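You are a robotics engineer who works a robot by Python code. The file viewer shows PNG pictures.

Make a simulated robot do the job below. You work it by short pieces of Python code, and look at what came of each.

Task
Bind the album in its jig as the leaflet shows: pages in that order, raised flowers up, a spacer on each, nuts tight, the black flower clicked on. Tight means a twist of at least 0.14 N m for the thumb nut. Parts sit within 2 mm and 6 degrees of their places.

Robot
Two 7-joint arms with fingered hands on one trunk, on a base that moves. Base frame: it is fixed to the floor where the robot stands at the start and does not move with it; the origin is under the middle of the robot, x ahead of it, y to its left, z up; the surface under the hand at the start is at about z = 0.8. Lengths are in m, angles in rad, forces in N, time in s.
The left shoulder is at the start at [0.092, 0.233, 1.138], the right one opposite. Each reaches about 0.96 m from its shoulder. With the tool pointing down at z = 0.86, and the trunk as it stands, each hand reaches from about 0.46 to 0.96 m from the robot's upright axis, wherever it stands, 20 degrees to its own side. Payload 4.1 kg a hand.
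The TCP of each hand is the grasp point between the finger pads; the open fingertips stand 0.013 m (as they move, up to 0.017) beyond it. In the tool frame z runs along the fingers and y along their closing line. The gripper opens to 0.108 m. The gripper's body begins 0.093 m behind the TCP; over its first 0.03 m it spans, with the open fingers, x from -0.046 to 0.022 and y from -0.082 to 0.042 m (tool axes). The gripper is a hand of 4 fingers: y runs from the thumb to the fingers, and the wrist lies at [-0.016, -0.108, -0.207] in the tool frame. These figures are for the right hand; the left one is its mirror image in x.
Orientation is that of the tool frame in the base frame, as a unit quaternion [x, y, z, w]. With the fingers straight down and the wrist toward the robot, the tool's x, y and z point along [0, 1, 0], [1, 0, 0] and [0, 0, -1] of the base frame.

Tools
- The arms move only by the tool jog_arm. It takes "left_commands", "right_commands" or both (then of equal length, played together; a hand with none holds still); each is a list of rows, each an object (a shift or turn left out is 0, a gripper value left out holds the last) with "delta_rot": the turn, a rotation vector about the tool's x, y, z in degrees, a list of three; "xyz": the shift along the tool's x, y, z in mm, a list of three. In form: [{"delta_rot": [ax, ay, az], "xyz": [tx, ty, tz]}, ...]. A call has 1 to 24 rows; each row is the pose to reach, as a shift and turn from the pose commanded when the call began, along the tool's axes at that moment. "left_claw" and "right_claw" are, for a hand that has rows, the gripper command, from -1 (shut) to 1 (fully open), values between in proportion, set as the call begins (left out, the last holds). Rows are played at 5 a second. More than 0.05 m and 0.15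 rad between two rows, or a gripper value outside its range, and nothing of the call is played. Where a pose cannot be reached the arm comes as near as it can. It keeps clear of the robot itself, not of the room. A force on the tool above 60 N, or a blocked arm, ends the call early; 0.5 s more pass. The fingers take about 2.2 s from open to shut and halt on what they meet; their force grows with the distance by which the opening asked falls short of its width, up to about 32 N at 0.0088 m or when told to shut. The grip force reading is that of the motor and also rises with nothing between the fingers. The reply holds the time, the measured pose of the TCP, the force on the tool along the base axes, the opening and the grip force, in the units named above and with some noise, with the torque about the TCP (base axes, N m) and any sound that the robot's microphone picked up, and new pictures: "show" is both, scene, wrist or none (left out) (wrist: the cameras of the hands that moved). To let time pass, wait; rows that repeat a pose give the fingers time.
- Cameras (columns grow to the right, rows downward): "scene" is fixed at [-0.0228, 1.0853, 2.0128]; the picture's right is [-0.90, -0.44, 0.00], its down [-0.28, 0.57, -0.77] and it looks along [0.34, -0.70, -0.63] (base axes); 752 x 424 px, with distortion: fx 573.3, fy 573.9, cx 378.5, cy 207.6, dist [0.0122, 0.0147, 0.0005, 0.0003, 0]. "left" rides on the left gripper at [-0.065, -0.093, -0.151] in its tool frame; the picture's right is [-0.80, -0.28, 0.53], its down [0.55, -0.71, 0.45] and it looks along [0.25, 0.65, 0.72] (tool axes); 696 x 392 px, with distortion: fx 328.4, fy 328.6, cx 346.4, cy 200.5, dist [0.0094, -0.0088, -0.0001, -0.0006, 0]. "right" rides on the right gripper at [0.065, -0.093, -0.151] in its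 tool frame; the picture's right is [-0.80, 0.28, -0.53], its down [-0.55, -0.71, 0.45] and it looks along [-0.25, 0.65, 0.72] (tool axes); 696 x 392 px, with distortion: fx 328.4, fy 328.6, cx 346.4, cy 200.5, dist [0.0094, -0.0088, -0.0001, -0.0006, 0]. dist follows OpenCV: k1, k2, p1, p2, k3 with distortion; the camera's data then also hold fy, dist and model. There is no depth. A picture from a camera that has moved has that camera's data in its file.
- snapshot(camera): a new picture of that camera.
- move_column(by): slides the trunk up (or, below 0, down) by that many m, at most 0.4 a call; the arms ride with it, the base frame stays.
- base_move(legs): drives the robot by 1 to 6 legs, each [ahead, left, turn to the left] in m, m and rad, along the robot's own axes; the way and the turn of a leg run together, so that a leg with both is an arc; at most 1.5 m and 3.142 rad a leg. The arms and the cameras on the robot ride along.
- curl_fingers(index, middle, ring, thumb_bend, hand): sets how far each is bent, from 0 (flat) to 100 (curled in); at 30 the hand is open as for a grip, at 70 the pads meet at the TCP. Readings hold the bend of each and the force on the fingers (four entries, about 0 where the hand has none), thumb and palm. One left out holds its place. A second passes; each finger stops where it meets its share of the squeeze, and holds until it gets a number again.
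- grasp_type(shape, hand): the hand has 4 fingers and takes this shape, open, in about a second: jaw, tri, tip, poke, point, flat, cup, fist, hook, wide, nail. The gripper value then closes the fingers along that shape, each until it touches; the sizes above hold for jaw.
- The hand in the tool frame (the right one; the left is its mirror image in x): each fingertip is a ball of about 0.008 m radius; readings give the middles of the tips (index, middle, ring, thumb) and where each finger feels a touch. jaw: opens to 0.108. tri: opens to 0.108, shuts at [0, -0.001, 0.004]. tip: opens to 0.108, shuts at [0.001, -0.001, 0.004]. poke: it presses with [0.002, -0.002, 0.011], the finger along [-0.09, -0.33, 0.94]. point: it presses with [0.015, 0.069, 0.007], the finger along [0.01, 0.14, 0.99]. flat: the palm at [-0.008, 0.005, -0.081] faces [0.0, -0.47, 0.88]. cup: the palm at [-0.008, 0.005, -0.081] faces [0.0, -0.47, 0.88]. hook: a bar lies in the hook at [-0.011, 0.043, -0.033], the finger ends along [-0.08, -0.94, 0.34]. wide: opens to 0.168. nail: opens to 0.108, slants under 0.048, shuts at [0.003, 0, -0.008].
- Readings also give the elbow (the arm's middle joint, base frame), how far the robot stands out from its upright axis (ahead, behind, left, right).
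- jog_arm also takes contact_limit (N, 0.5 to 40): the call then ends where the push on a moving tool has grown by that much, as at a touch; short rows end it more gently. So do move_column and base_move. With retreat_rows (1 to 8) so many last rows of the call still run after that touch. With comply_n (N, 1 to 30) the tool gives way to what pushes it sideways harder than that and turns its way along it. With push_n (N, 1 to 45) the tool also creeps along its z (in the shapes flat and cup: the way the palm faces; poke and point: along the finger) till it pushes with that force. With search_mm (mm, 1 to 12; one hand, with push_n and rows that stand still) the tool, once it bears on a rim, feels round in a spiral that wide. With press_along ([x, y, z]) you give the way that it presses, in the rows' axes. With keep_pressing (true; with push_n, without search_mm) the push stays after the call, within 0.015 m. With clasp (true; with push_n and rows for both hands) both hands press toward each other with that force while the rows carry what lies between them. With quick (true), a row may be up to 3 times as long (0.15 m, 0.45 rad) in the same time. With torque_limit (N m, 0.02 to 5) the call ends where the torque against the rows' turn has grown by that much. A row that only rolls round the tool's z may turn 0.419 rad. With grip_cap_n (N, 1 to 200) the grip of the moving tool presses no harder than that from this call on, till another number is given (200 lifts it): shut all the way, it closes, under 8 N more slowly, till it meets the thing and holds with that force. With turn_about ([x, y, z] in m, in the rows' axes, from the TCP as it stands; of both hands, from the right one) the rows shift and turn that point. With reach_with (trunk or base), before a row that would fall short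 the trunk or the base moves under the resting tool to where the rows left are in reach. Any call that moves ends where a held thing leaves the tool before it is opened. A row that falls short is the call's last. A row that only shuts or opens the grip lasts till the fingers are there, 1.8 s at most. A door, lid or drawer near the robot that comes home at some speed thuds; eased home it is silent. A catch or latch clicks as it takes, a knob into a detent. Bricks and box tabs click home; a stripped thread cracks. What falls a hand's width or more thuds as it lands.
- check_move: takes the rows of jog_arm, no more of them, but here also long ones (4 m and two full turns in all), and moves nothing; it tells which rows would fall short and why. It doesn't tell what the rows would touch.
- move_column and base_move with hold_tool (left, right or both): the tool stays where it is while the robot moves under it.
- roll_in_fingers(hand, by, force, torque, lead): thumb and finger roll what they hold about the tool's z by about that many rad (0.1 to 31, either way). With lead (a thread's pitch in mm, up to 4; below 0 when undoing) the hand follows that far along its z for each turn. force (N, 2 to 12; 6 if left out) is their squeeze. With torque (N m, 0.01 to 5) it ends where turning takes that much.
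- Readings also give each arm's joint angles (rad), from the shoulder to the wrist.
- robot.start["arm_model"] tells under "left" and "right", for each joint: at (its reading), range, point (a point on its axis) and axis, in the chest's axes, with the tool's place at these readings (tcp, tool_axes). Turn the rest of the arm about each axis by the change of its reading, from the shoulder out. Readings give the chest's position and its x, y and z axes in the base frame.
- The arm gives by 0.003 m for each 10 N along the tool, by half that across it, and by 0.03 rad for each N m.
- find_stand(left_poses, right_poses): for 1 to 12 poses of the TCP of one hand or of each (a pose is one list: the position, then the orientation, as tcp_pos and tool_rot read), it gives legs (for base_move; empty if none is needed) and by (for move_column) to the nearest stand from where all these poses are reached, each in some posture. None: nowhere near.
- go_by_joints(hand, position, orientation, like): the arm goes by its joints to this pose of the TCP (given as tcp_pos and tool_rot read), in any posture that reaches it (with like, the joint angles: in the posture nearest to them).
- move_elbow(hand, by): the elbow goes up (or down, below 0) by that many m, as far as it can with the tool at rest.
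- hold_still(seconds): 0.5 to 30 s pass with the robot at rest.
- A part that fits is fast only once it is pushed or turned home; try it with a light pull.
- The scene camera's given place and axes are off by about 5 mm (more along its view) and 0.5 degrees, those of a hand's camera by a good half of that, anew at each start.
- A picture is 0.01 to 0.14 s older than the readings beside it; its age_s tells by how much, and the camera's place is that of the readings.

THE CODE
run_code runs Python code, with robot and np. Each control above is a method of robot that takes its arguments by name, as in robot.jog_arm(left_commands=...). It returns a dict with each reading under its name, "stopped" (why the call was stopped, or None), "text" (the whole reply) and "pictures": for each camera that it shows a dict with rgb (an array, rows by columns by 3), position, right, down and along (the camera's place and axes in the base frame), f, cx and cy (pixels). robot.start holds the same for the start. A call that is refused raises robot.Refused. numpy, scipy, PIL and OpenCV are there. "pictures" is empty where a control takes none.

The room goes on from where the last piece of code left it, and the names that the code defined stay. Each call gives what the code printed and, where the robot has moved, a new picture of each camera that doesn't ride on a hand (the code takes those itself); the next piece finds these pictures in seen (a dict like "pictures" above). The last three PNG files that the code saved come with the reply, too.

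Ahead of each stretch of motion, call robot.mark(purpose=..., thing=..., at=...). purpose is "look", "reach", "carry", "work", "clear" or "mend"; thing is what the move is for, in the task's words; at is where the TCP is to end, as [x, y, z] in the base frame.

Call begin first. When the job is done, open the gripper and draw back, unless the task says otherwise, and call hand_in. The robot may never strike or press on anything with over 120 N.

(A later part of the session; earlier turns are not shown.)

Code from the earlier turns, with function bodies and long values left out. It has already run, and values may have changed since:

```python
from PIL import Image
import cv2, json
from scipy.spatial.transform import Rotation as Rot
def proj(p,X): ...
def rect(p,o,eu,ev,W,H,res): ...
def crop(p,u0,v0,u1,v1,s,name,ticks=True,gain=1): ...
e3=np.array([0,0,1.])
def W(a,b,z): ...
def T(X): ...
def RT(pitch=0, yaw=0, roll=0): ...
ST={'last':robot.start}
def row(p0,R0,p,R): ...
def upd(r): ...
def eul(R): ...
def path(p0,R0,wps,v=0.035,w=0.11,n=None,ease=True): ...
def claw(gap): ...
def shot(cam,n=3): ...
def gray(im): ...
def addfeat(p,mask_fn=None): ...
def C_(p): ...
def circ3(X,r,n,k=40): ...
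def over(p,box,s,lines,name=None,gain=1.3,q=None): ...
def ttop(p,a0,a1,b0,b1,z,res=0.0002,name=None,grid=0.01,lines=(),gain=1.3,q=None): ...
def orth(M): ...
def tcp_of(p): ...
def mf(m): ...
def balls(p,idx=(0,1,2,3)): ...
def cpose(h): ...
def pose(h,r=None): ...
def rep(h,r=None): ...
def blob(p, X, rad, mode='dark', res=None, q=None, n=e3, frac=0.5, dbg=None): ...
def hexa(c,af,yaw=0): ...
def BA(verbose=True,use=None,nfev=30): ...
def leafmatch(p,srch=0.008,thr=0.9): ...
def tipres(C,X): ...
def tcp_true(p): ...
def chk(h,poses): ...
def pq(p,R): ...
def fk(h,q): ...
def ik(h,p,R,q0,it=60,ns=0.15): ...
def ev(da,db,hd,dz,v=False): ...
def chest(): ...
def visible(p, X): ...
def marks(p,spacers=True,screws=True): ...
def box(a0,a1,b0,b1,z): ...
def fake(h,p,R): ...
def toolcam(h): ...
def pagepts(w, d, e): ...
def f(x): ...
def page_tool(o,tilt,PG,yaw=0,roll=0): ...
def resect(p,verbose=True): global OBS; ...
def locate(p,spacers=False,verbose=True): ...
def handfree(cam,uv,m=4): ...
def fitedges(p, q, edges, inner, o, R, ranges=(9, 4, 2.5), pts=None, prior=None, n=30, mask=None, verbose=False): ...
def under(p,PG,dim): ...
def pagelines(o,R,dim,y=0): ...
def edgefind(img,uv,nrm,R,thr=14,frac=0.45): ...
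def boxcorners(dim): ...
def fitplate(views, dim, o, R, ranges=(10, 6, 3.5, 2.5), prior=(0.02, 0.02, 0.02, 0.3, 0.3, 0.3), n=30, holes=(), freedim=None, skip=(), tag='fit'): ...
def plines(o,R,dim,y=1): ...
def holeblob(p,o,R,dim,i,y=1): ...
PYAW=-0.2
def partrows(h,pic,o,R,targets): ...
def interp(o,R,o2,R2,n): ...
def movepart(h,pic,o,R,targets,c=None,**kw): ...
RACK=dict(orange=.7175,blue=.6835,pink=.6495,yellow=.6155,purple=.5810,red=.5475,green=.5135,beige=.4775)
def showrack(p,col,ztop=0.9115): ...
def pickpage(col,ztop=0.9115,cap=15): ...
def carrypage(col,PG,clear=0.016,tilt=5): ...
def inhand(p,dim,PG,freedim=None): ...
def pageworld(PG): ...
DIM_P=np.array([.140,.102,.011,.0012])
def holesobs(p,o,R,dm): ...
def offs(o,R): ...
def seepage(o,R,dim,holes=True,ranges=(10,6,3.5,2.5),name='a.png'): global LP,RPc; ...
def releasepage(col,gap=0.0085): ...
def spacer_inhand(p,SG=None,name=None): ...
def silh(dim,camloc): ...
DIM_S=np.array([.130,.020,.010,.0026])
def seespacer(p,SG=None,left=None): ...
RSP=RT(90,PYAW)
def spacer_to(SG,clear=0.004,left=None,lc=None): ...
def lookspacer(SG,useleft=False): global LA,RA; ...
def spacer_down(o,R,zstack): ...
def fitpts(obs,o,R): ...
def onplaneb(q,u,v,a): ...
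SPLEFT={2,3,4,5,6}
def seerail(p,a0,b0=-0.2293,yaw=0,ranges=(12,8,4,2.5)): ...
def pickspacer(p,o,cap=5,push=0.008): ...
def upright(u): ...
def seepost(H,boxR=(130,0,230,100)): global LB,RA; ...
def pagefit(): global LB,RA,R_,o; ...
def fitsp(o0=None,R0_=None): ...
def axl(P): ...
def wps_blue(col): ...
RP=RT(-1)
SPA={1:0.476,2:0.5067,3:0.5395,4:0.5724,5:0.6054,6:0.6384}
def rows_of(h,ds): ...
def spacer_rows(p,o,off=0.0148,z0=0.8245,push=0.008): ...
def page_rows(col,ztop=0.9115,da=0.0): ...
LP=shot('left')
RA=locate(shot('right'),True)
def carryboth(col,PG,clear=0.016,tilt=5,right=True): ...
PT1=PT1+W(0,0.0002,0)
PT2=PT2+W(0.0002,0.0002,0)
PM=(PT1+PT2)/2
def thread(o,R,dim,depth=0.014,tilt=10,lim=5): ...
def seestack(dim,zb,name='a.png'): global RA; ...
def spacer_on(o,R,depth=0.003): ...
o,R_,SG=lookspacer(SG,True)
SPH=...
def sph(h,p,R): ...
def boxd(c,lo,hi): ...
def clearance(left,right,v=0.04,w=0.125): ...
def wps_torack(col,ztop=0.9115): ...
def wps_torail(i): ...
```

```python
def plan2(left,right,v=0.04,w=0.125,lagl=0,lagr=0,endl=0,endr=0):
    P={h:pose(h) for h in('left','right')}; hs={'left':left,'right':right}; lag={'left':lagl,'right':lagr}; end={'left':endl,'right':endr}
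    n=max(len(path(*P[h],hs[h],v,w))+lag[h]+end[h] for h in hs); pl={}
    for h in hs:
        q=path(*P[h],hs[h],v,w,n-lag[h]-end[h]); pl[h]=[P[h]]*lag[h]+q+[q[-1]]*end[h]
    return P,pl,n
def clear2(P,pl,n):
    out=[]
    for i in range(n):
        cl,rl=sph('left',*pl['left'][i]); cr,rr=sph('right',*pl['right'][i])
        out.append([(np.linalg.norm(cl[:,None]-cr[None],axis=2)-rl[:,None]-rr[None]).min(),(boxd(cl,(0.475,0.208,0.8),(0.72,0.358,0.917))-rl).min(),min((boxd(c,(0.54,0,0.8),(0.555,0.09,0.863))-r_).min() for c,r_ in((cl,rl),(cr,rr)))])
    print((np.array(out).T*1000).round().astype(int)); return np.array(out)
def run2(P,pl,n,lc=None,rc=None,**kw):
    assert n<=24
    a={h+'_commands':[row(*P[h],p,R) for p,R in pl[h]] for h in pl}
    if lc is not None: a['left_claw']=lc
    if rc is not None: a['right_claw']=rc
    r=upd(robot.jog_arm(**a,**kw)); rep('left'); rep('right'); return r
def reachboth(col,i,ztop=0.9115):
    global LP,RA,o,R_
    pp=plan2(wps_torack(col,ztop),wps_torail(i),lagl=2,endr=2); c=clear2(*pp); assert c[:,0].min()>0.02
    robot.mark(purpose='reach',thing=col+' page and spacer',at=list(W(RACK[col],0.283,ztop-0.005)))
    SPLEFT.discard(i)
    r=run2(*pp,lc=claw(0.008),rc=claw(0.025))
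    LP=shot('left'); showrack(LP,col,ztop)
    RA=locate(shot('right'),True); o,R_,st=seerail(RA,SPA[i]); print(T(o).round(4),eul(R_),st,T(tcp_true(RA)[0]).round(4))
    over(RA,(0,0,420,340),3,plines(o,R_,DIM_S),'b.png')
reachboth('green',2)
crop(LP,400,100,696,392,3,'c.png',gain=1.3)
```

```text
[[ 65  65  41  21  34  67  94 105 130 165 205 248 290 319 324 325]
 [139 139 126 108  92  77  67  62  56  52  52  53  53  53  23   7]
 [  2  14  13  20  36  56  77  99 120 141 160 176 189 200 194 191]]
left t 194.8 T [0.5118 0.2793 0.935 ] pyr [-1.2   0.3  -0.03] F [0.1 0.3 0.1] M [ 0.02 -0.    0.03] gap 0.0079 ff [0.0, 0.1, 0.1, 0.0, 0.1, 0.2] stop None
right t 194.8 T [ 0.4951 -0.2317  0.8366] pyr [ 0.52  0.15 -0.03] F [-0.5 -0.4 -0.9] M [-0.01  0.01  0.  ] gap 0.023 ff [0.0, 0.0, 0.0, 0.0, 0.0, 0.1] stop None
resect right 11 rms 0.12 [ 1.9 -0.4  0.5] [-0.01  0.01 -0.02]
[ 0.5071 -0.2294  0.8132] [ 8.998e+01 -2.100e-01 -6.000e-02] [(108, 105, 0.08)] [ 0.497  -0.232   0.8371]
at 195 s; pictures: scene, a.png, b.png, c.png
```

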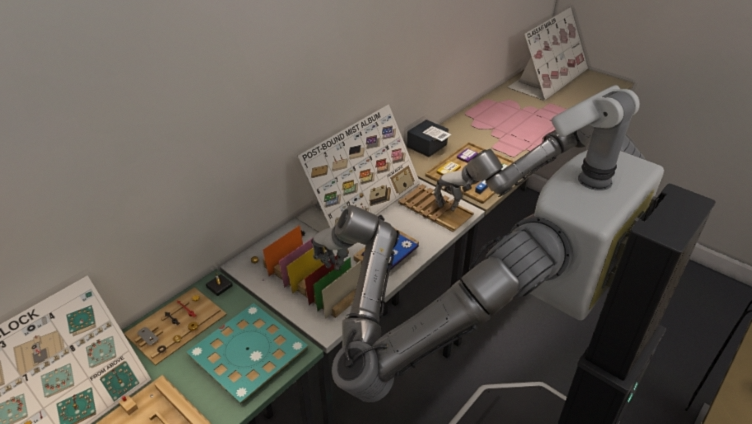

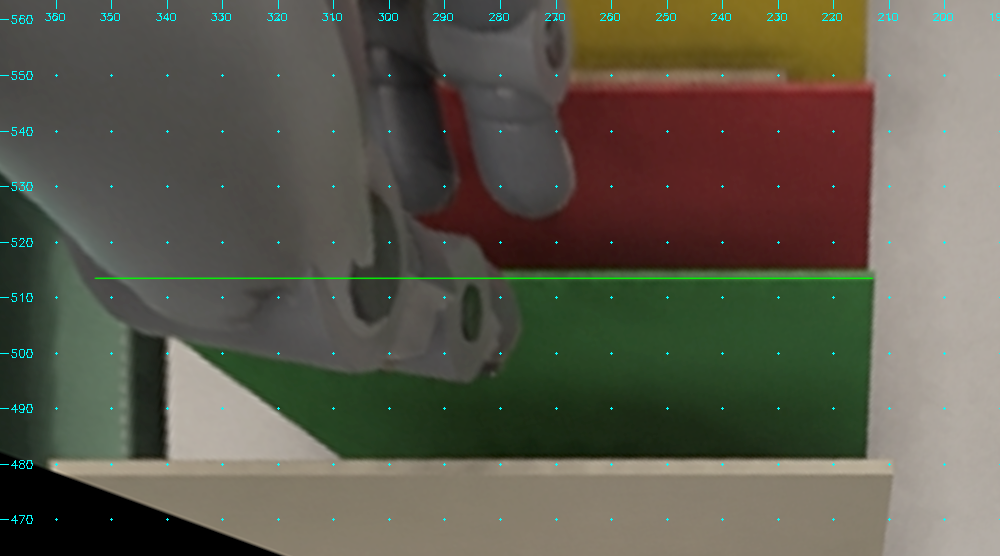

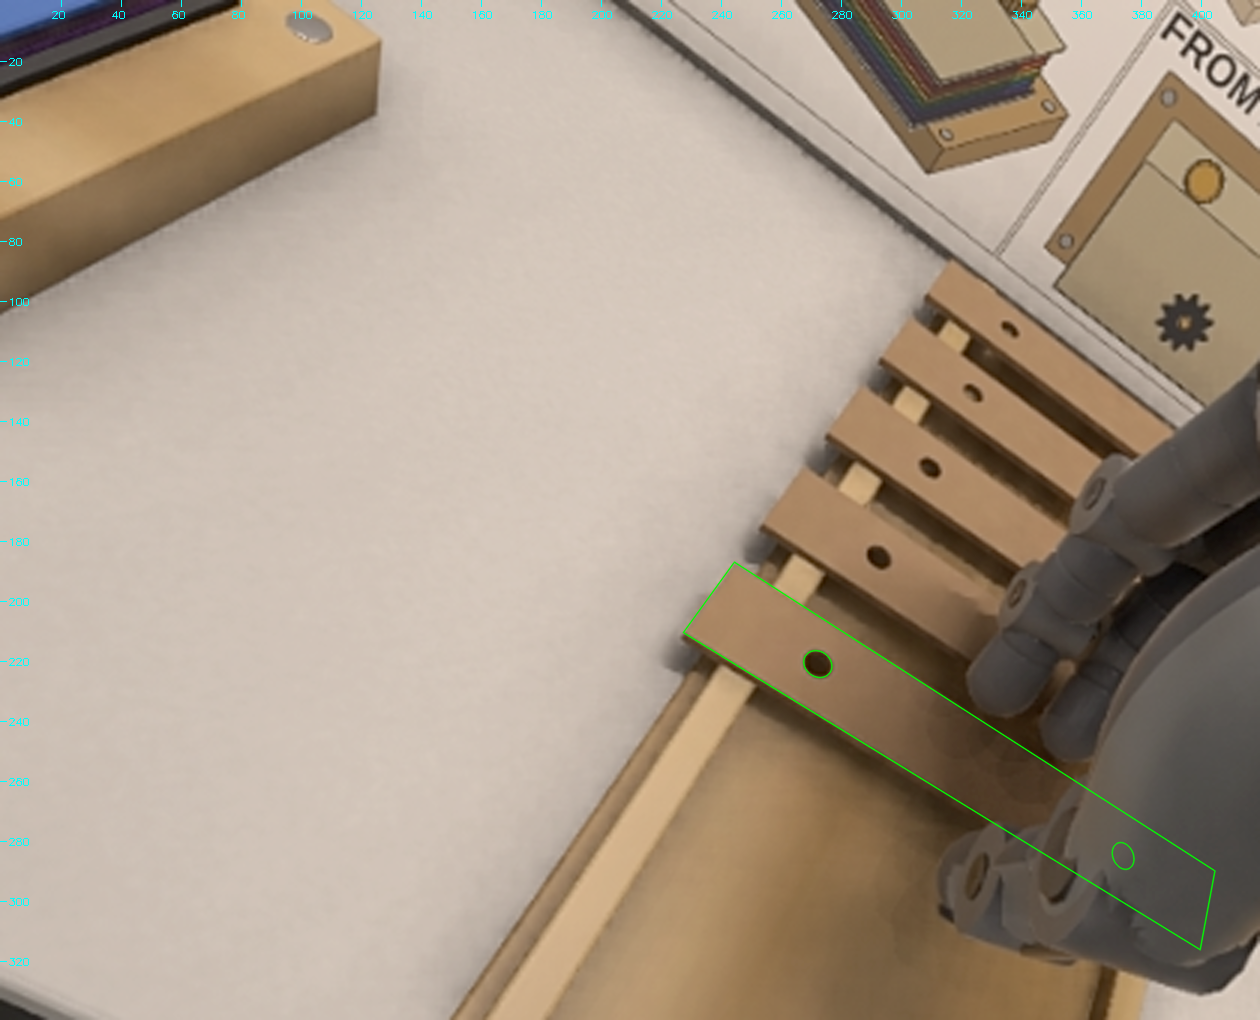

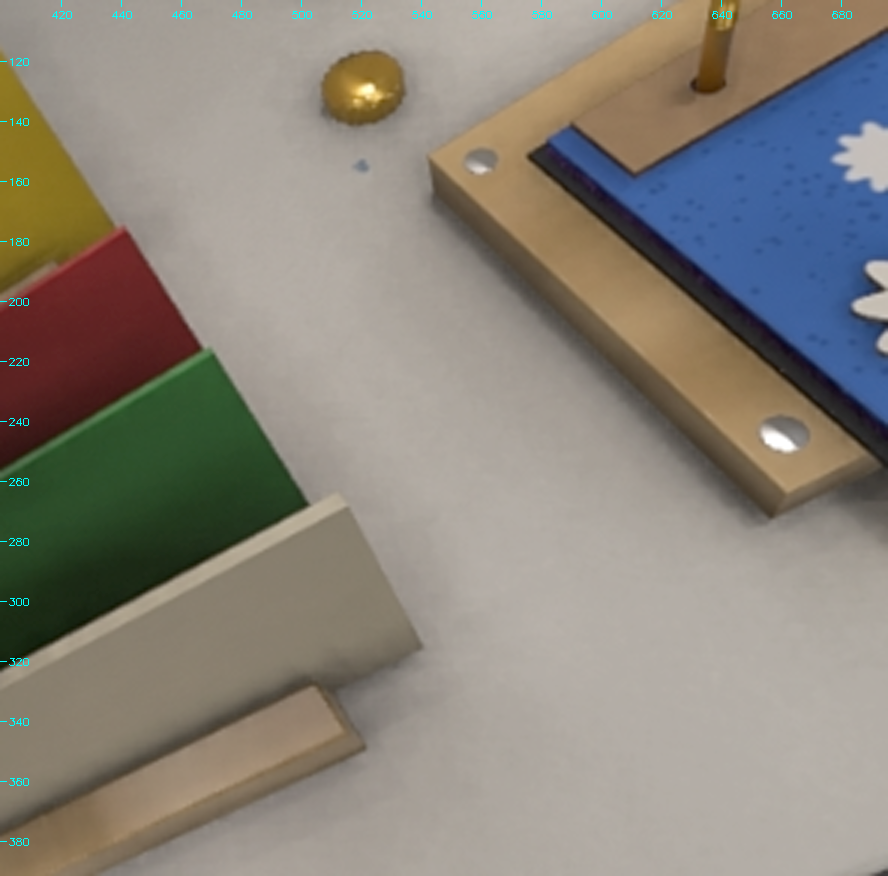

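```python
def spacer_rows(p,o,off=0.0159,z0=0.8238):
    tp=T(tcp_true(p)[0]); c=T(o); fy=np.array(ST['last']['right_fingertips'])[:2,1].mean(); fy=0.5*fy+0.5*(0.5*ST['last']['right_finger_gap']+0.0075)
    d1=np.array([c[0]+off-fy,c[1],z0])-tp
    return [d1*[1,1,0.55],d1,d1+[-0.004,0,-0.001],d1+[-0.009,0,-0.0022],d1+[-0.0078,0,-0.0057]]
def pickboth(col,ztop=0.9115,da=0.0,**kw):
    global LP,RA,o,R_,SG
    r=upd(robot.jog_arm(left_commands=rows_of('left',page_rows(col,ztop,da)),right_commands=rows_of('right',spacer_rows(RA,o,**kw)))); rep('left'); rep('right')
    if max(r['right_finger forces'])>1.5 or max(r['left_finger forces'])>1.5: print('TOUCH'); return False
    z4=[{'xyz':[0,0,0]}]*4
    r=upd(robot.jog_arm(left_commands=z4,right_commands=z4,left_claw=-1,right_claw=-1)); rep('left'); rep('right'); print(r['right_fingertips'])
    LP=shot('left'); RA=locate(shot('right'),True); o,R_,SG=seespacer(RA); print(T(tcp_true(RA)[0]).round(4))
    Image.fromarray(np.hstack([crop(LP,250,130,550,392,3,None),over(RA,(180,100,480,362),3,plines(o,R_,DIM_S))])).save('b.png')
    f=r['left_finger forces']; g=r['right_finger forces']
    return f[4]>5 and f[0]>2 and f[1]>2 and g[4]>2 and g[0]>0.8 and g[1]>0.8
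ok=pickboth('green',da=0.0007); print(ok)
```

```text
left t 196.4 T [0.5152 0.2842 0.9058] pyr [-1.02  0.23  0.03] F [-0.8 -0.1  0.6] M [-0.02 -0.04 -0.06] gap 0.0077 ff [0.0, 1.6, 0.1, 0.0, 0.0, 0.1] stop None
  extra {'left_touch': [None, [0.0086, 0.0361, -0.0055], None, None]}
right t 196.4 T [ 0.4965 -0.2281  0.8176] pyr [ 0.54  0.09 -0.09] F [0.3 1.3 0.3] M [-0.05  0.02 -0.02] gap 0.023 ff [0.1, 0.0, 0.0, 0.1, 0.1, 0.0] stop None
  extra {'left_touch': [None, [0.0086, 0.0361, -0.0055], None, None]}
TOUCH
False
at 196 s; pictures: scene
```

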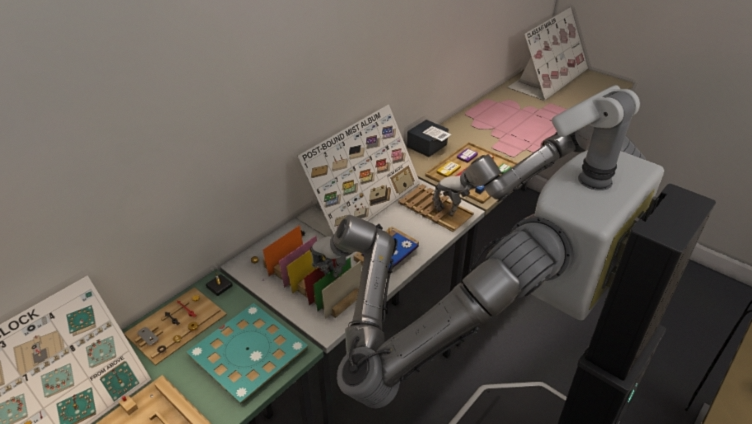

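```python
def closeboth():
    global LP,RA,o,R_,SG
    z4=[{'xyz':[0,0,0]}]*4
    r=upd(robot.jog_arm(left_commands=z4,right_commands=z4,left_claw=-1,right_claw=-1)); rep('left'); rep('right'); print(r['right_fingertips'])
    LP=shot('left'); RA=locate(shot('right'),True); o,R_,SG=seespacer(RA); print(T(tcp_true(RA)[0]).round(4))
    Image.fromarray(np.hstack([crop(LP,250,130,550,392,3,None),over(RA,(180,100,480,362),3,plines(o,R_,DIM_S))])).save('b.png')
    f=r['left_finger forces']; g=r['right_finger forces']
    return f[4]>5 and f[0]>2 and f[1]>2 and g[4]>2 and g[0]>0.8 and g[1]>0.8
def pickboth(col,ztop=0.9115,da=0.0,**kw):
    r=upd(robot.jog_arm(left_commands=rows_of('left',page_rows(col,ztop,da)),right_commands=rows_of('right',spacer_rows(RA,o,**kw)))); rep('left'); rep('right')
    if max(r['right_finger forces'])>1.5 or max(r['left_finger forces'])>3: print('TOUCH'); return False
    return closeboth()
print(closeboth())
```

```text
left t 198.3 T [0.5159 0.2825 0.9051] pyr [-1.1   0.14  0.1 ] F [ 0.  -0.   0.2] M [-0.03  0.    0.  ] gap 0.0 ff [7.3, 5.9, 0.0, 0.0, 13.0, 0.1] stop None
  extra {'left_touch': [[-0.0087, 0.0014, 0.0038], [0.0091, 0.001, 0.0026], None, [-0.0016, -0.001, 0.0032]], 'right_touch': [[0.0092, 0.0112, 0.0038], [-0.0092, 0.0109, 0.0042], None, [-0.0003, -0.0087, 0.0031]]}
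right t 198.3 T [ 0.4963 -0.2279  0.8177] pyr [ 0.53  0.1  -0.09] F [ 0.  -0.1  0. ] M [-0.01 -0.   -0.04] gap 0.0166 ff [2.4, 2.4, 0.0, 0.1, 4.7, 0.1] stop None
  extra {'left_touch': [[-0.0087, 0.0014, 0.0038], [0.0091, 0.001, 0.0026], None, [-0.0016, -0.001, 0.0032]], 'right_touch': [[0.0092, 0.0112, 0.0038], [-0.0092, 0.0109, 0.0042], None, [-0.0003, -0.0087, 0.0031]]}
[[0.0091, 0.0174, 0.0034], [-0.0096, 0.0171, 0.004], [-0.0271, -0.0061, -0.0685], [0.0008, -0.0161, 0.0026]]
resect right 8 rms 0.15 [1.5 0.3 1.5] [-0.02  0.01 -0.01]
spacer in hand [-0.6 -0.2  5.3] [ 2.55 -0.87 -0.31] [(98, 97, 0.09)] 1 | world [87.99 -0.77 -0.39] R [ -50.9 -273.6  -48.5] L [ -50.  -273.1  -49. ]
[ 0.4978 -0.2276  0.8191]
True
at 198 s; pictures: scene, b.png
```

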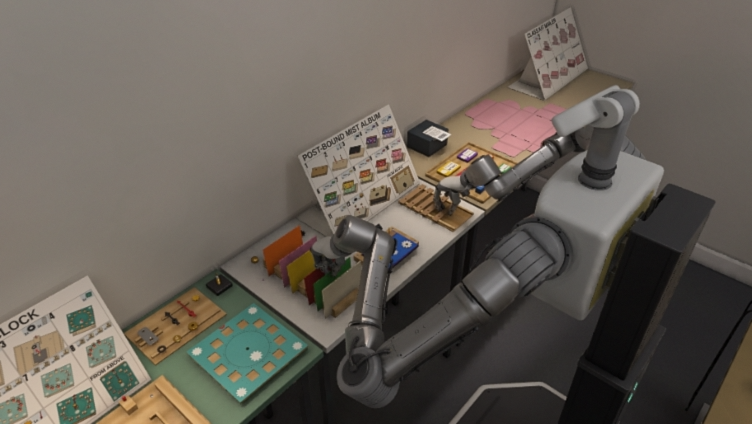

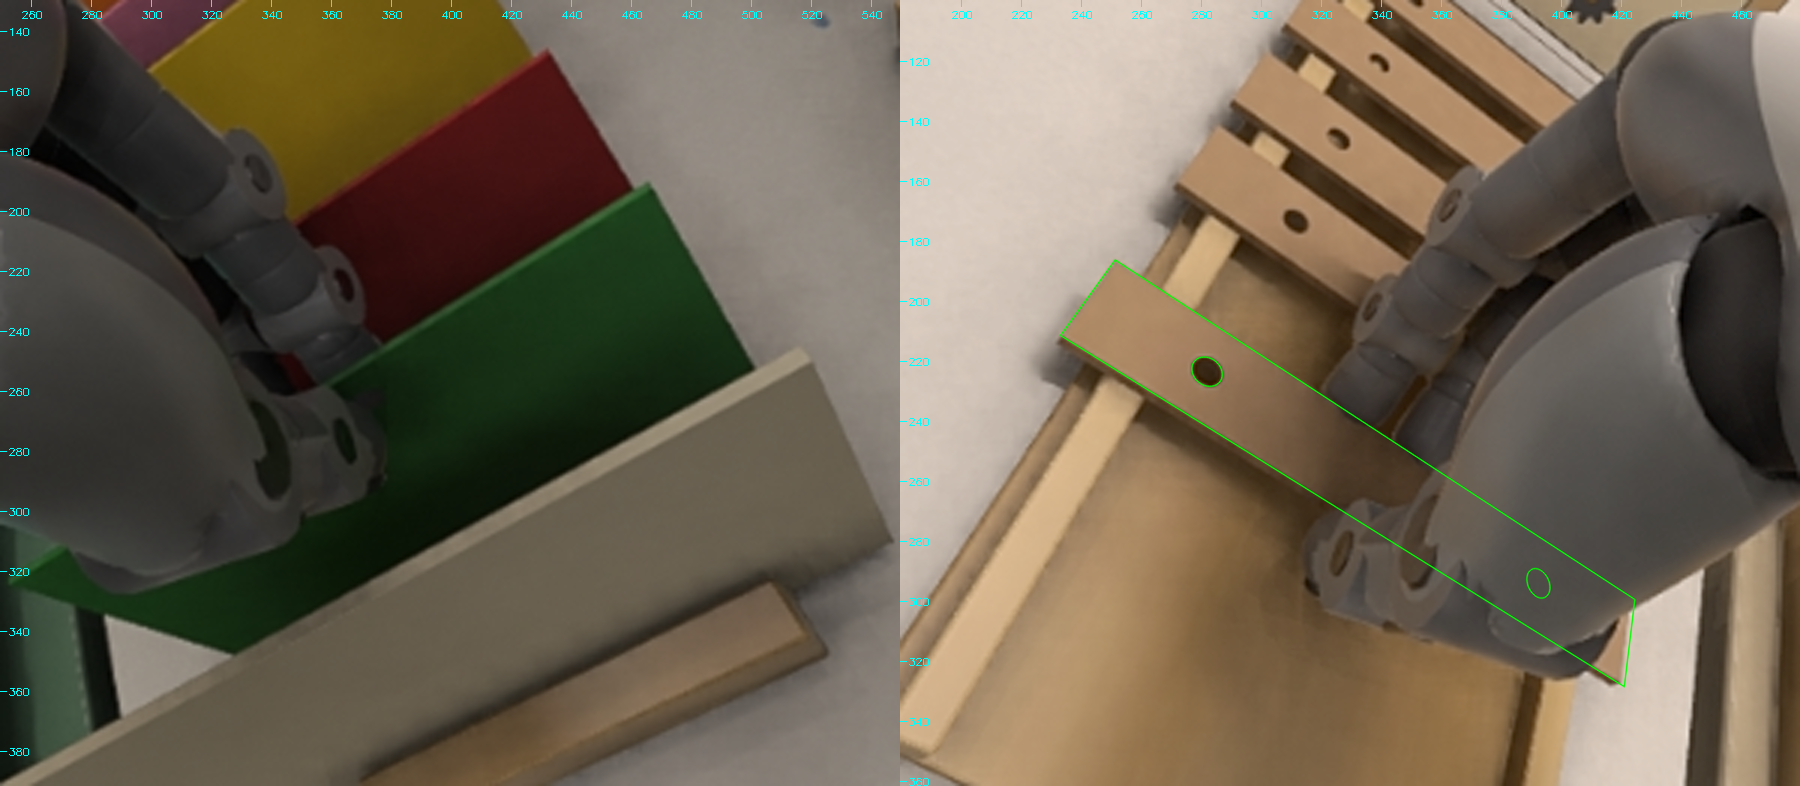

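```python
PG0=(np.array([-0.001,-0.0105,0.0850]),Rot.from_rotvec(np.radians([6.0,-0.6,-1.4])).as_matrix())
r=carryboth('green',PG0,clear=0.014)
PG,_=inhand(shot('left'),DIM_P,PG0)
o,R_=seepage(*pageworld(PG),DIM_P)
```

```text
left t 202.5 T [0.4585 0.0458 0.8894] pyr [91.07  0.12  1.18] F [0.4 0.4 0.6] M [-0.05  0.02 -0.02] gap 0.0 ff [7.0, 4.7, 0.1, 0.1, 12.1, 0.0] stop None
  extra {'left_touch': [[-0.0098, 0.0004, 0.0038], [0.01, 0.0014, 0.0034], None, [-0.0013, -0.0012, 0.0036]], 'right_touch': [[0.0101, 0.011, 0.0041], [-0.0104, 0.01, 0.0043], None, [0.0002, -0.0092, 0.0027]]}
right t 202.5 T [ 0.5472 -0.1083  0.8971] pyr [ 0.28 14.62  0.3 ] F [-0.6 -0.8  0.3] M [ 0.01 -0.03  0.02] gap 0.0168 ff [2.1, 2.4, 0.1, 0.0, 4.5, 0.0] stop None
  extra {'left_touch': [[-0.0098, 0.0004, 0.0038], [0.01, 0.0014, 0.0034], None, [-0.0013, -0.0012, 0.0036]], 'right_touch': [[0.0101, 0.011, 0.0041], [-0.0104, 0.01, 0.0043], None, [0.0002, -0.0092, 0.0027]]}
inhand [ -1.3 -12.1  84.2] [ 7.09 -0.44 -1.16] [(99, 97, 0.07)] [0.14   0.102  0.011  0.0012]
  left cam [84.01 -0.36 -0.09] R [-6.3 -1.  17. ] L [-6.  -0.5 16.8] [(99, 97, 0.08)] 
  right cam [ 8.361e+01 -3.800e-01  3.000e-02] R [-5.9 -1.  17. ] L [-5.6 -0.5 17.1] [(64, 58, 0.1)] 2
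at 203 s; pictures: scene, a.png
```

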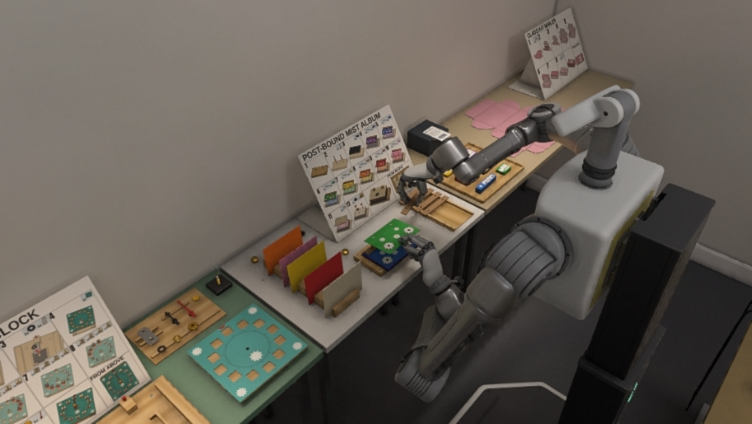

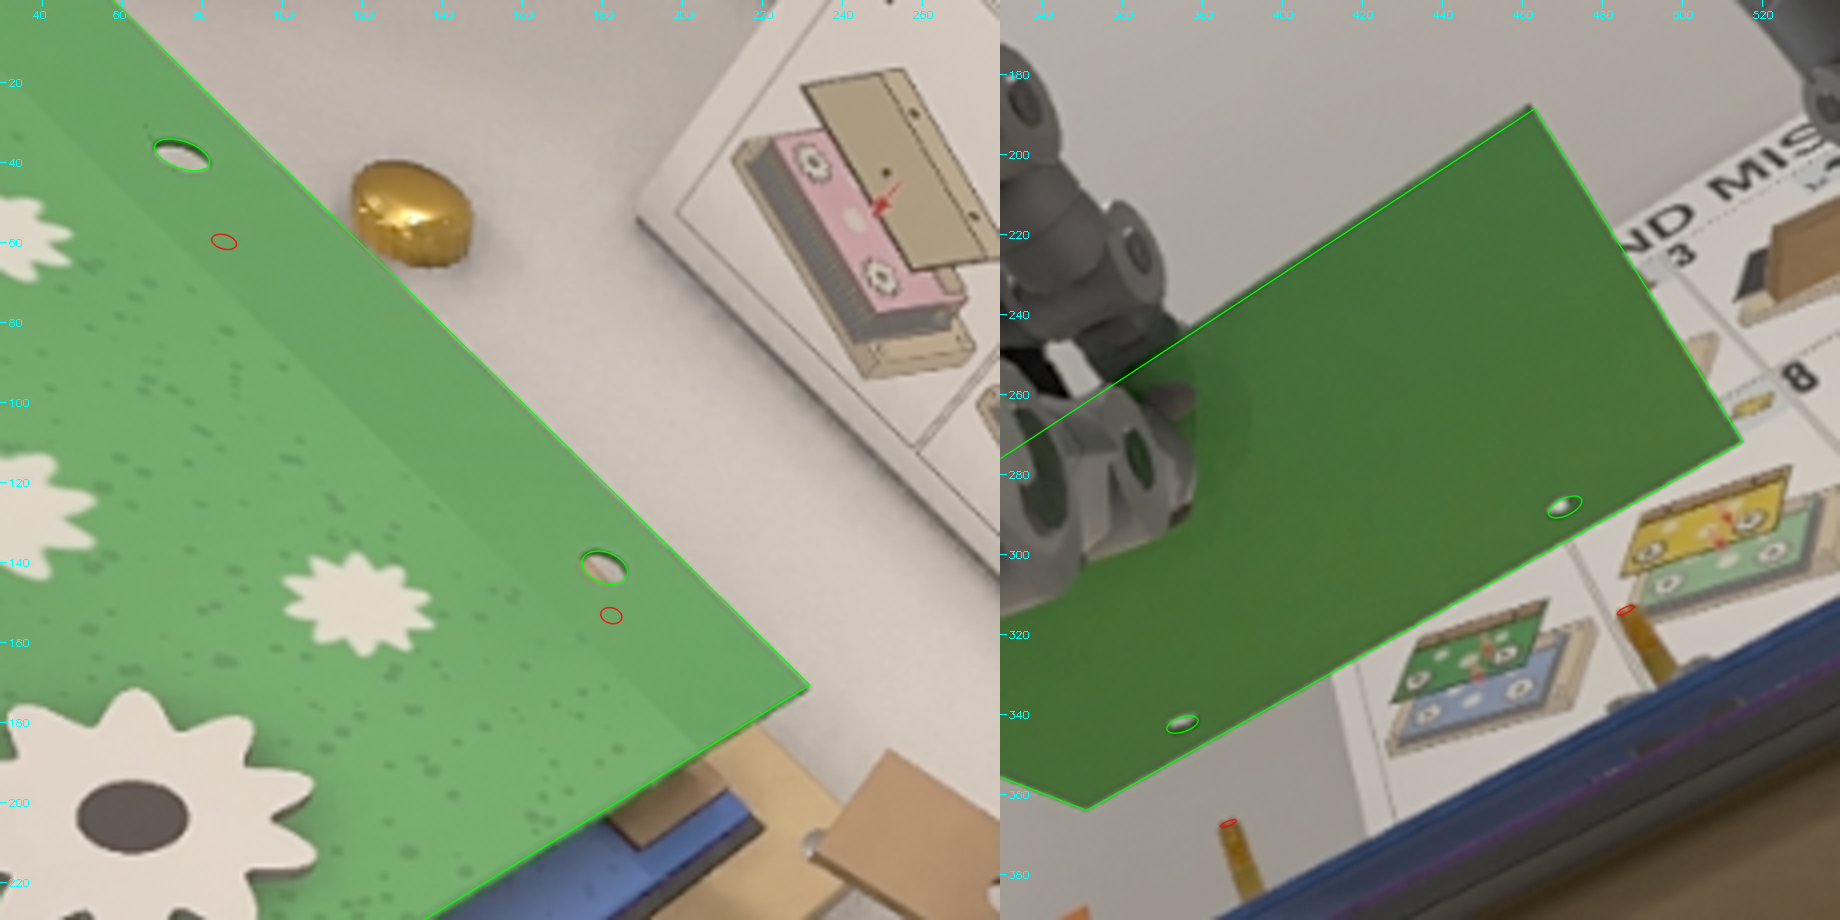

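```python
r=movepart('left',LP,o,R_,interp(o,R_,PM+e3*0.0025,RT(85,PYAW),3))
o,R_=seepage(PM+e3*0.002,RT(85,PYAW),DIM_P)
```

```text
left t 203.6 T [0.4689 0.0446 0.8727] pyr [92.07  0.62  1.56] F [-0.2 -1.  -0.1] M [-0.01  0.02 -0.01] gap 0.0 ff [6.7, 5.3, 0.0, 0.1, 12.2, 0.0] stop None
  extra {'left_touch': [[-0.0095, 0.0013, 0.004], [0.0089, 0.0016, 0.0028], None, [-0.0013, -0.001, 0.0038]], 'right_touch': [[0.0104, 0.0105, 0.0041], [-0.0101, 0.0096, 0.0042], None, [0.0004, -0.0102, 0.0032]]}
  left cam [90.82 -0.37  0.16] R [-0.7 -0.9  7.3] L [-0.4 -0.4  7.5] [(82, 73, 0.09)] 
  right cam [88.17 -0.97 -1.13] R [-0.6 -2.2  7.3] L [ 0.6 -1.7  5.7] [(75, 72, 0.11)] 2
at 204 s; pictures: scene, a.png
```

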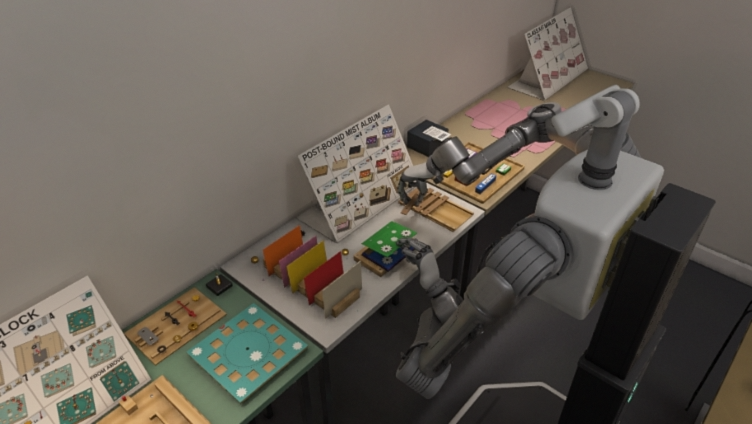

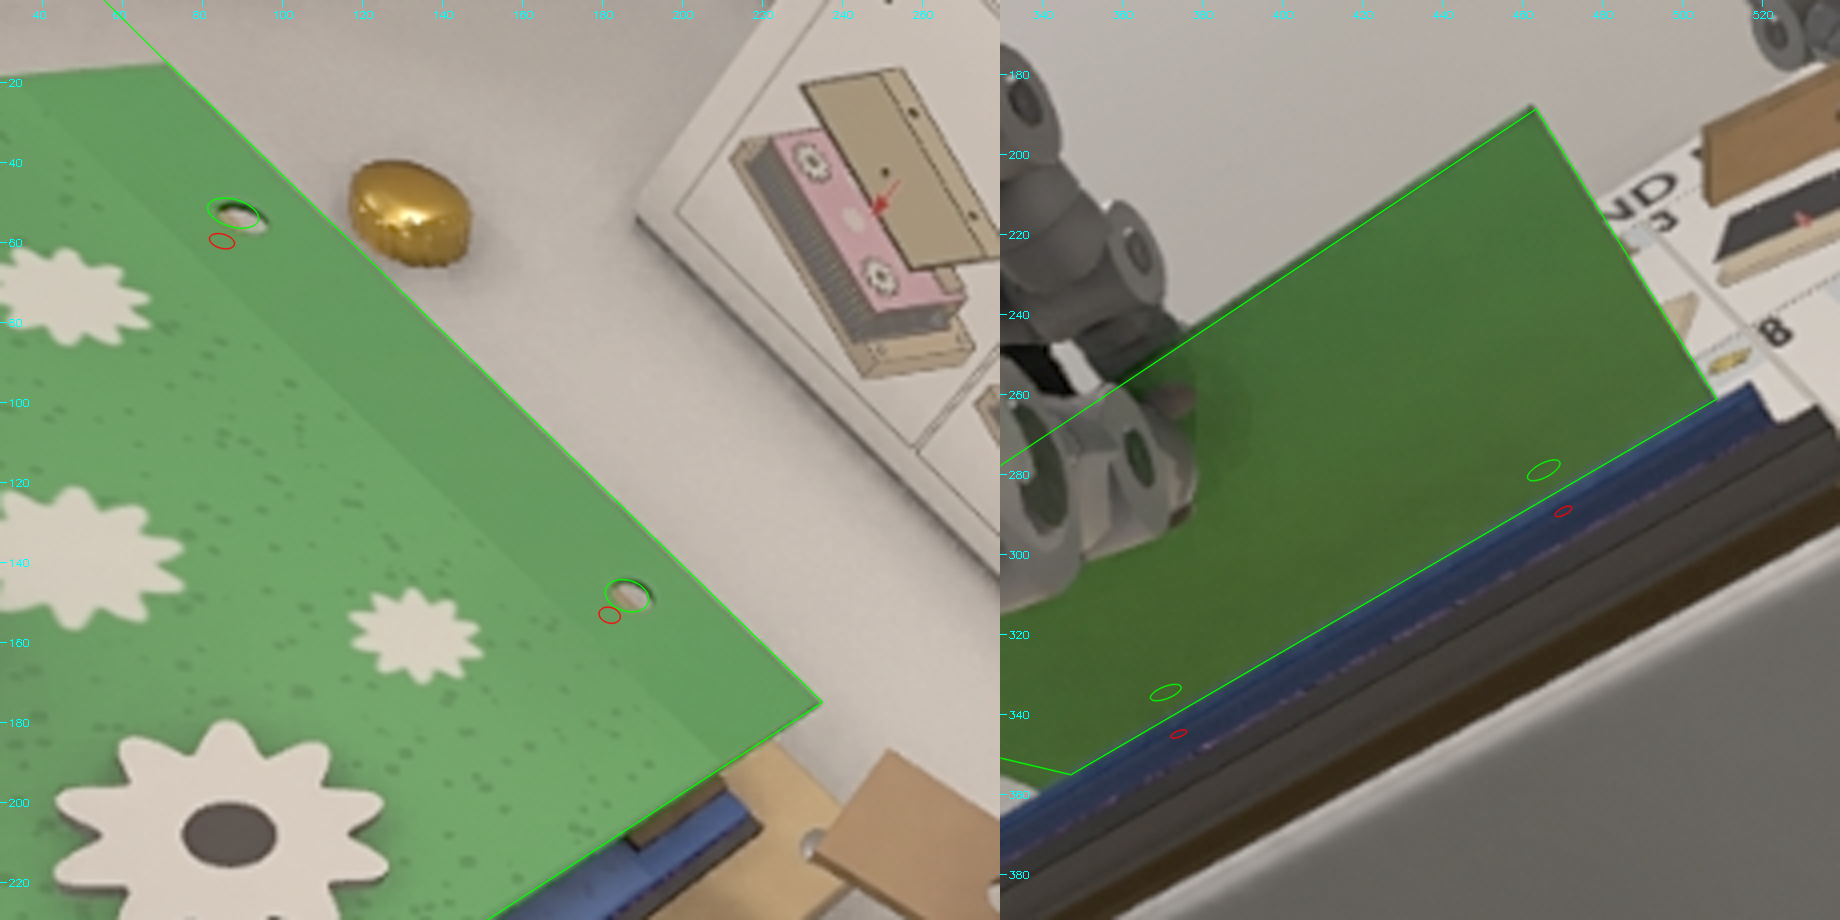

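```python
ZTOP=0.8325  # top of the stack incl. flowers
def stackmask(p):
    c=np.array([W(a,b,z) for a in(0.452,0.565) for b in(-0.03,0.12) for z in(0.80,ZTOP+0.001)]); uv=proj(C_(p),c); uv=uv[uv[:,0]>-1e3]
    m=np.zeros((392+400,696+400),np.uint8); cv2.fillConvexPoly(m,cv2.convexHull(np.round(uv+200).astype(np.int32)),1); m=cv2.dilate(m,np.ones((7,7),np.uint8))
    return lambda q: m[np.clip(np.round(q[:,1]+200).astype(int),0,791),np.clip(np.round(q[:,0]+200).astype(int),0,1095)]==0
def seepage(o,R,dim,holes=True,ranges=(6,3.5,2.5),name='a.png',usePG=True):
    global LP,RPc
    LP=locate(shot('left'),verbose=False); RPc=locate(shot('right'),verbose=False)
    if usePG: tp,tR=tcp_true(LP); o,R=tp+tR@PG[0],tR@PG[1]
    print('  by hand ',eul(R),offs(o,R))
    ol,Rl,_,sl=fitplate([(LP,C_(LP),stackmask(LP))],dim,o,R,ranges=ranges,prior=(.003,.005,.002,.05,.02,.03))
    o,R,_,sr=fitplate([(RPc,C_(RPc),None)],dim,ol,Rl,ranges=(8,5,3.5,2.5),prior=(.002,.004,.002,.02,.01,.02))
    hs=holesobs(RPc,o,R,dim) if holes else []
    if hs: o,R,_,sr=fitplate([(RPc,C_(RPc),None)],dim,o,R,ranges=(2.5,),holes=hs,prior=(.002,.002,.002,.01,.01,.01))
    print('  left cam',eul(Rl),offs(ol,Rl),sl,'\n  right cam',eul(R),offs(o,R),sr,len(hs))
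    oj,Rj,_,sj=fitplate([(RPc,C_(RPc),None),(LP,C_(LP),stackmask(LP))],dim,o,R,ranges=(2.5,2.5),holes=hs,prior=(.002,.002,.002,.01,.01,.01))
    print('  both    ',eul(Rj),offs(oj,Rj),sj)
    posts=[(circ3(PT1,.0015,e3),(255,0,0)),(circ3(PT2,.0015,e3),(255,0,0))]
    a=over(RPc,(30,0,280,230),4,plines(o,R,dim)+posts,gain=1.5); b=over(LP,(330,162,540,392),4,plines(ol,Rl,dim,0)+posts,gain=1.5)
    if name: Image.fromarray(np.hstack([a,b])).save(name)
    return 0.5*(o+oj),orth(0.5*(R+Rj))
o,R_=seepage(None,None,DIM_P)
```

```text
by hand  [85.02  0.15  0.35] R [ 3.9 -0.3  2. ] L [3.4 0.2 2.5]
  left cam [84.87  0.15  0.43] R [ 4.2 -0.4  1.7] L [3.8 0.1 2.4] [(44, 42, 0.04)] 
  right cam [84.42  0.25  0.75] R [ 4.  -0.1  1.2] L [3.4 0.4 2.2] [(79, 75, 0.07)] 2
  both     [84.57  0.27  0.71] R [ 4.  -0.1  1.2] L [3.4 0.4 2.2] [(79, 75, 0.11), (44, 42, 0.21)]
at 204 s; pictures: a.png
```

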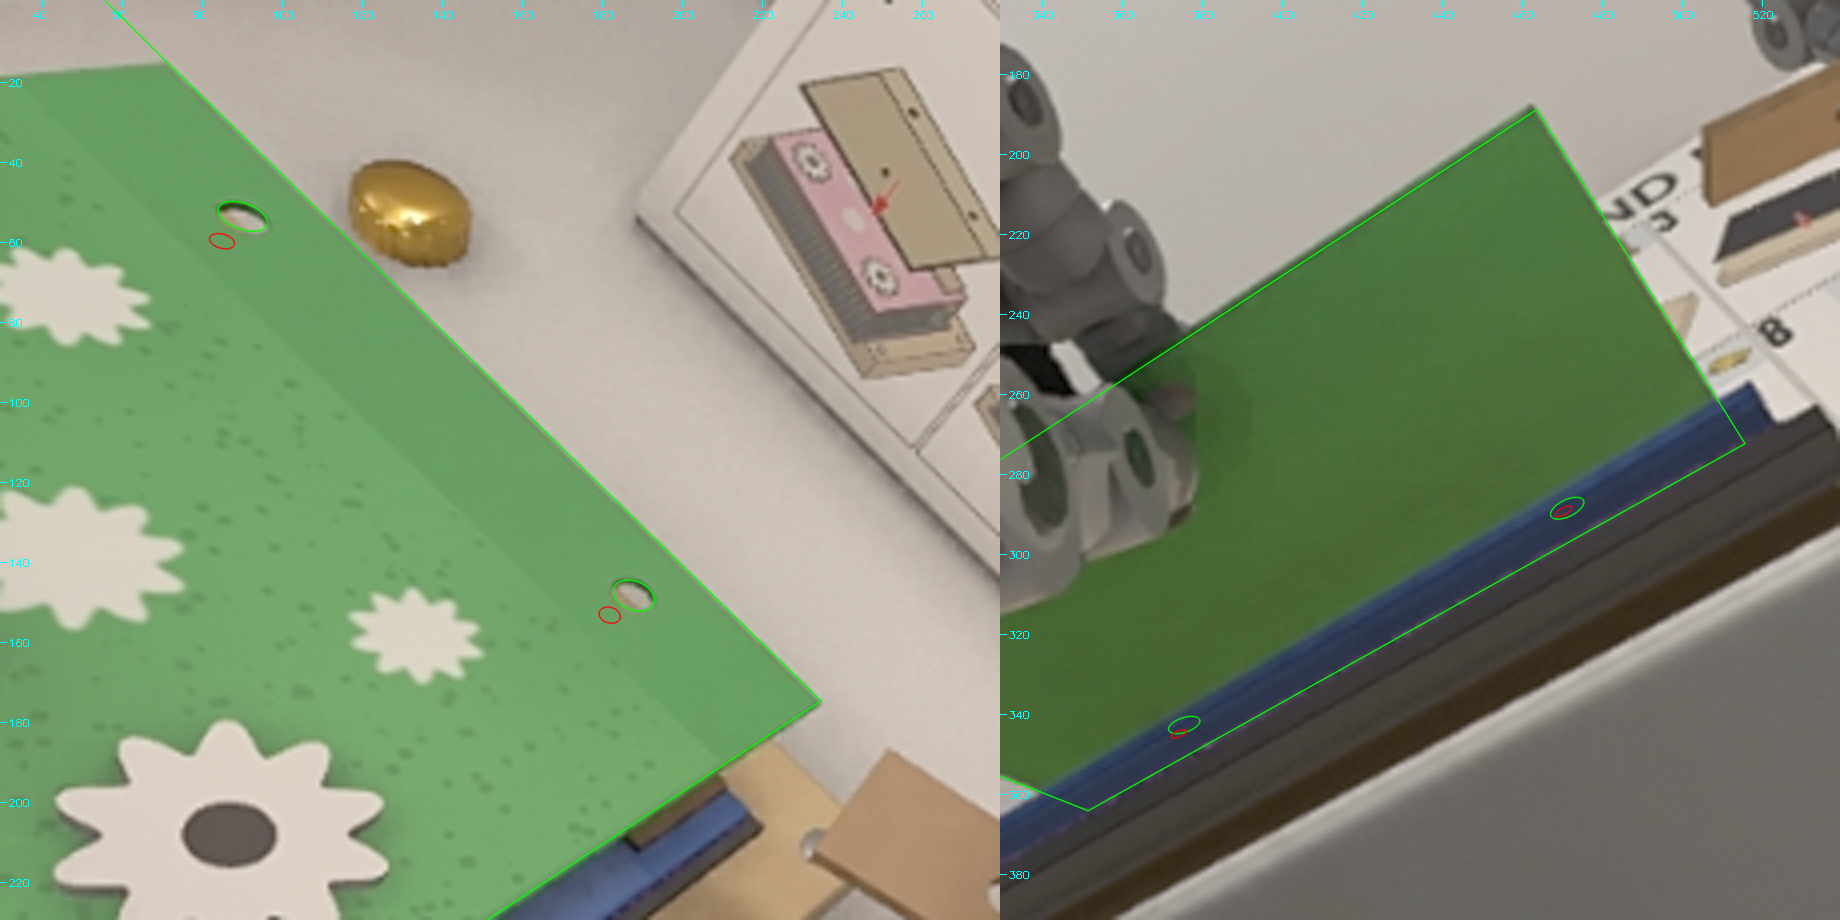

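```python
def thread(o,R,dim,depth=0.014,tilt=10,lim=5,bias=(0,0)):
    t0=90-eul(R)[0]; P=PM+W(bias[0],bias[1],0)
    o0,R0_=P+e3*min(0.0018,o[2]-PM[2]),RT(90-t0,PYAW); o1,R1=P-e3*0.003,RT(90-t0-0.5,PYAW); o2,R2=P-e3*depth,RT(90-tilt,PYAW)
    r=movepart('left',LP,o,R,[(o0,R0_),(o0-e3*0.001,R0_),(o1,R1)]+interp(o1,R1,o2,R2,3),contact_limit=lim)
    return seepage(o2,R2,dim,holes=False,ranges=(10,6,3.5,2.5))
o,R_=thread(o,R_,DIM_P,bias=(-0.0003,-0.0004))
```

```text
left t 205.3 T [0.4664 0.0474 0.8618] pyr [87.76 -0.35  0.45] F [ 0.2 -0.4 -0.8] M [-0.02  0.01  0.02] gap 0.0 ff [6.4, 5.3, 0.0, 0.0, 11.8, 0.0] stop None
  extra {'left_touch': [[-0.0098, 0.001, 0.0038], [0.0087, 0.0006, 0.0028], None, [-0.0006, -0.0009, 0.0029]], 'right_touch': [[0.0101, 0.0112, 0.0035], [-0.01, 0.0105, 0.0039], None, [-0.0006, -0.0099, 0.0039]]}
  by hand  [80.7  -0.69 -0.77] R [  0.3   0.  -14.5] L [  1.1   0.5 -15.6]
  left cam [80.65 -0.55 -0.72] R [  0.7   0.1 -14.7] L [  1.3   0.6 -15.7] [(33, 33, 0.04)] 
  right cam [80.24 -0.45 -0.38] R [  0.4   0.4 -14.9] L [  0.8   0.9 -15.4] [(78, 76, 0.07)] 0
  both     [80.53 -0.43 -0.42] R [  0.5   0.5 -15. ] L [  0.9   1.  -15.6] [(79, 76, 0.09), (32, 31, 0.22)]
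at 205 s; pictures: scene, a.png
```

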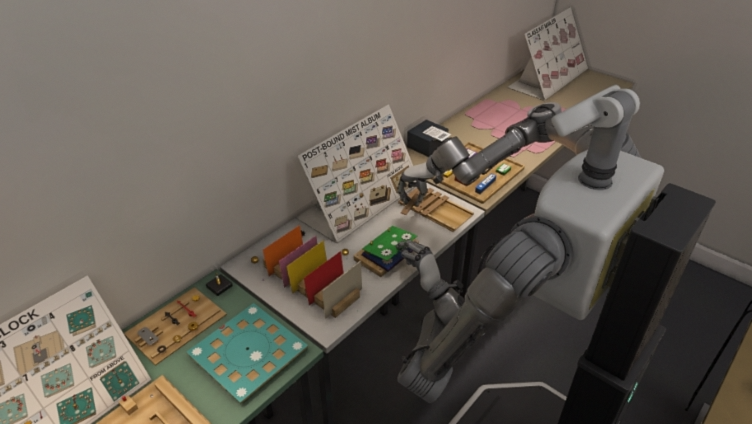

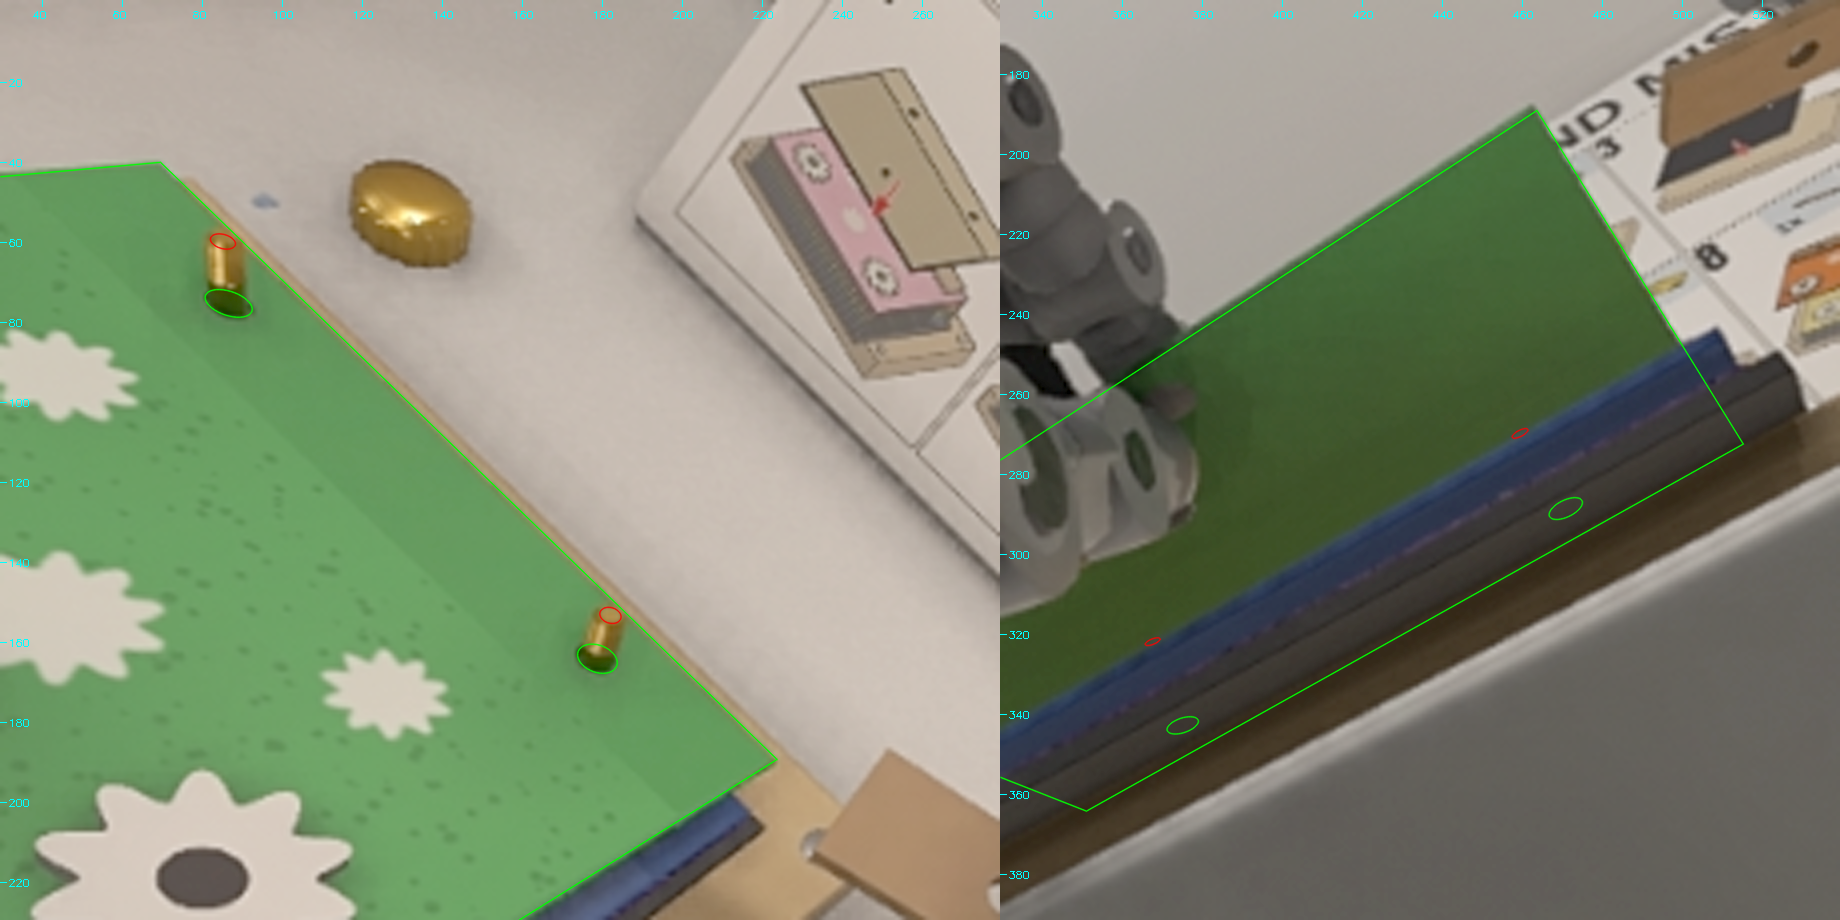

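```python
def sideview(p,x,name):
    tp,tR=tcp_of(p); res=0.0001
    im=rect(p,tp+tR@np.array([x,0.06,-0.09]),tR[:,2],-tR[:,1],1100,1300,res); im=(255*(im/255.)**(1/1.5)).astype(np.uint8)
    for z in range(-90,21,10):
        for y in range(-70,61,10):
            cv2.circle(im,(int((z+90)*10),int((60-y)*10)),2,(0,255,255),-1)
        cv2.putText(im,str(z),(int((z+90)*10)-10,15),0,0.5,(0,255,255),1)
    for y in range(-70,61,10): cv2.putText(im,str(y),(2,int((60-y)*10)+4),0,0.5,(0,255,255),1)
    Image.fromarray(im).save(name)
sideview(LP,-0.008,'b.png')
```

```text
at 205 s; pictures: b.png
```

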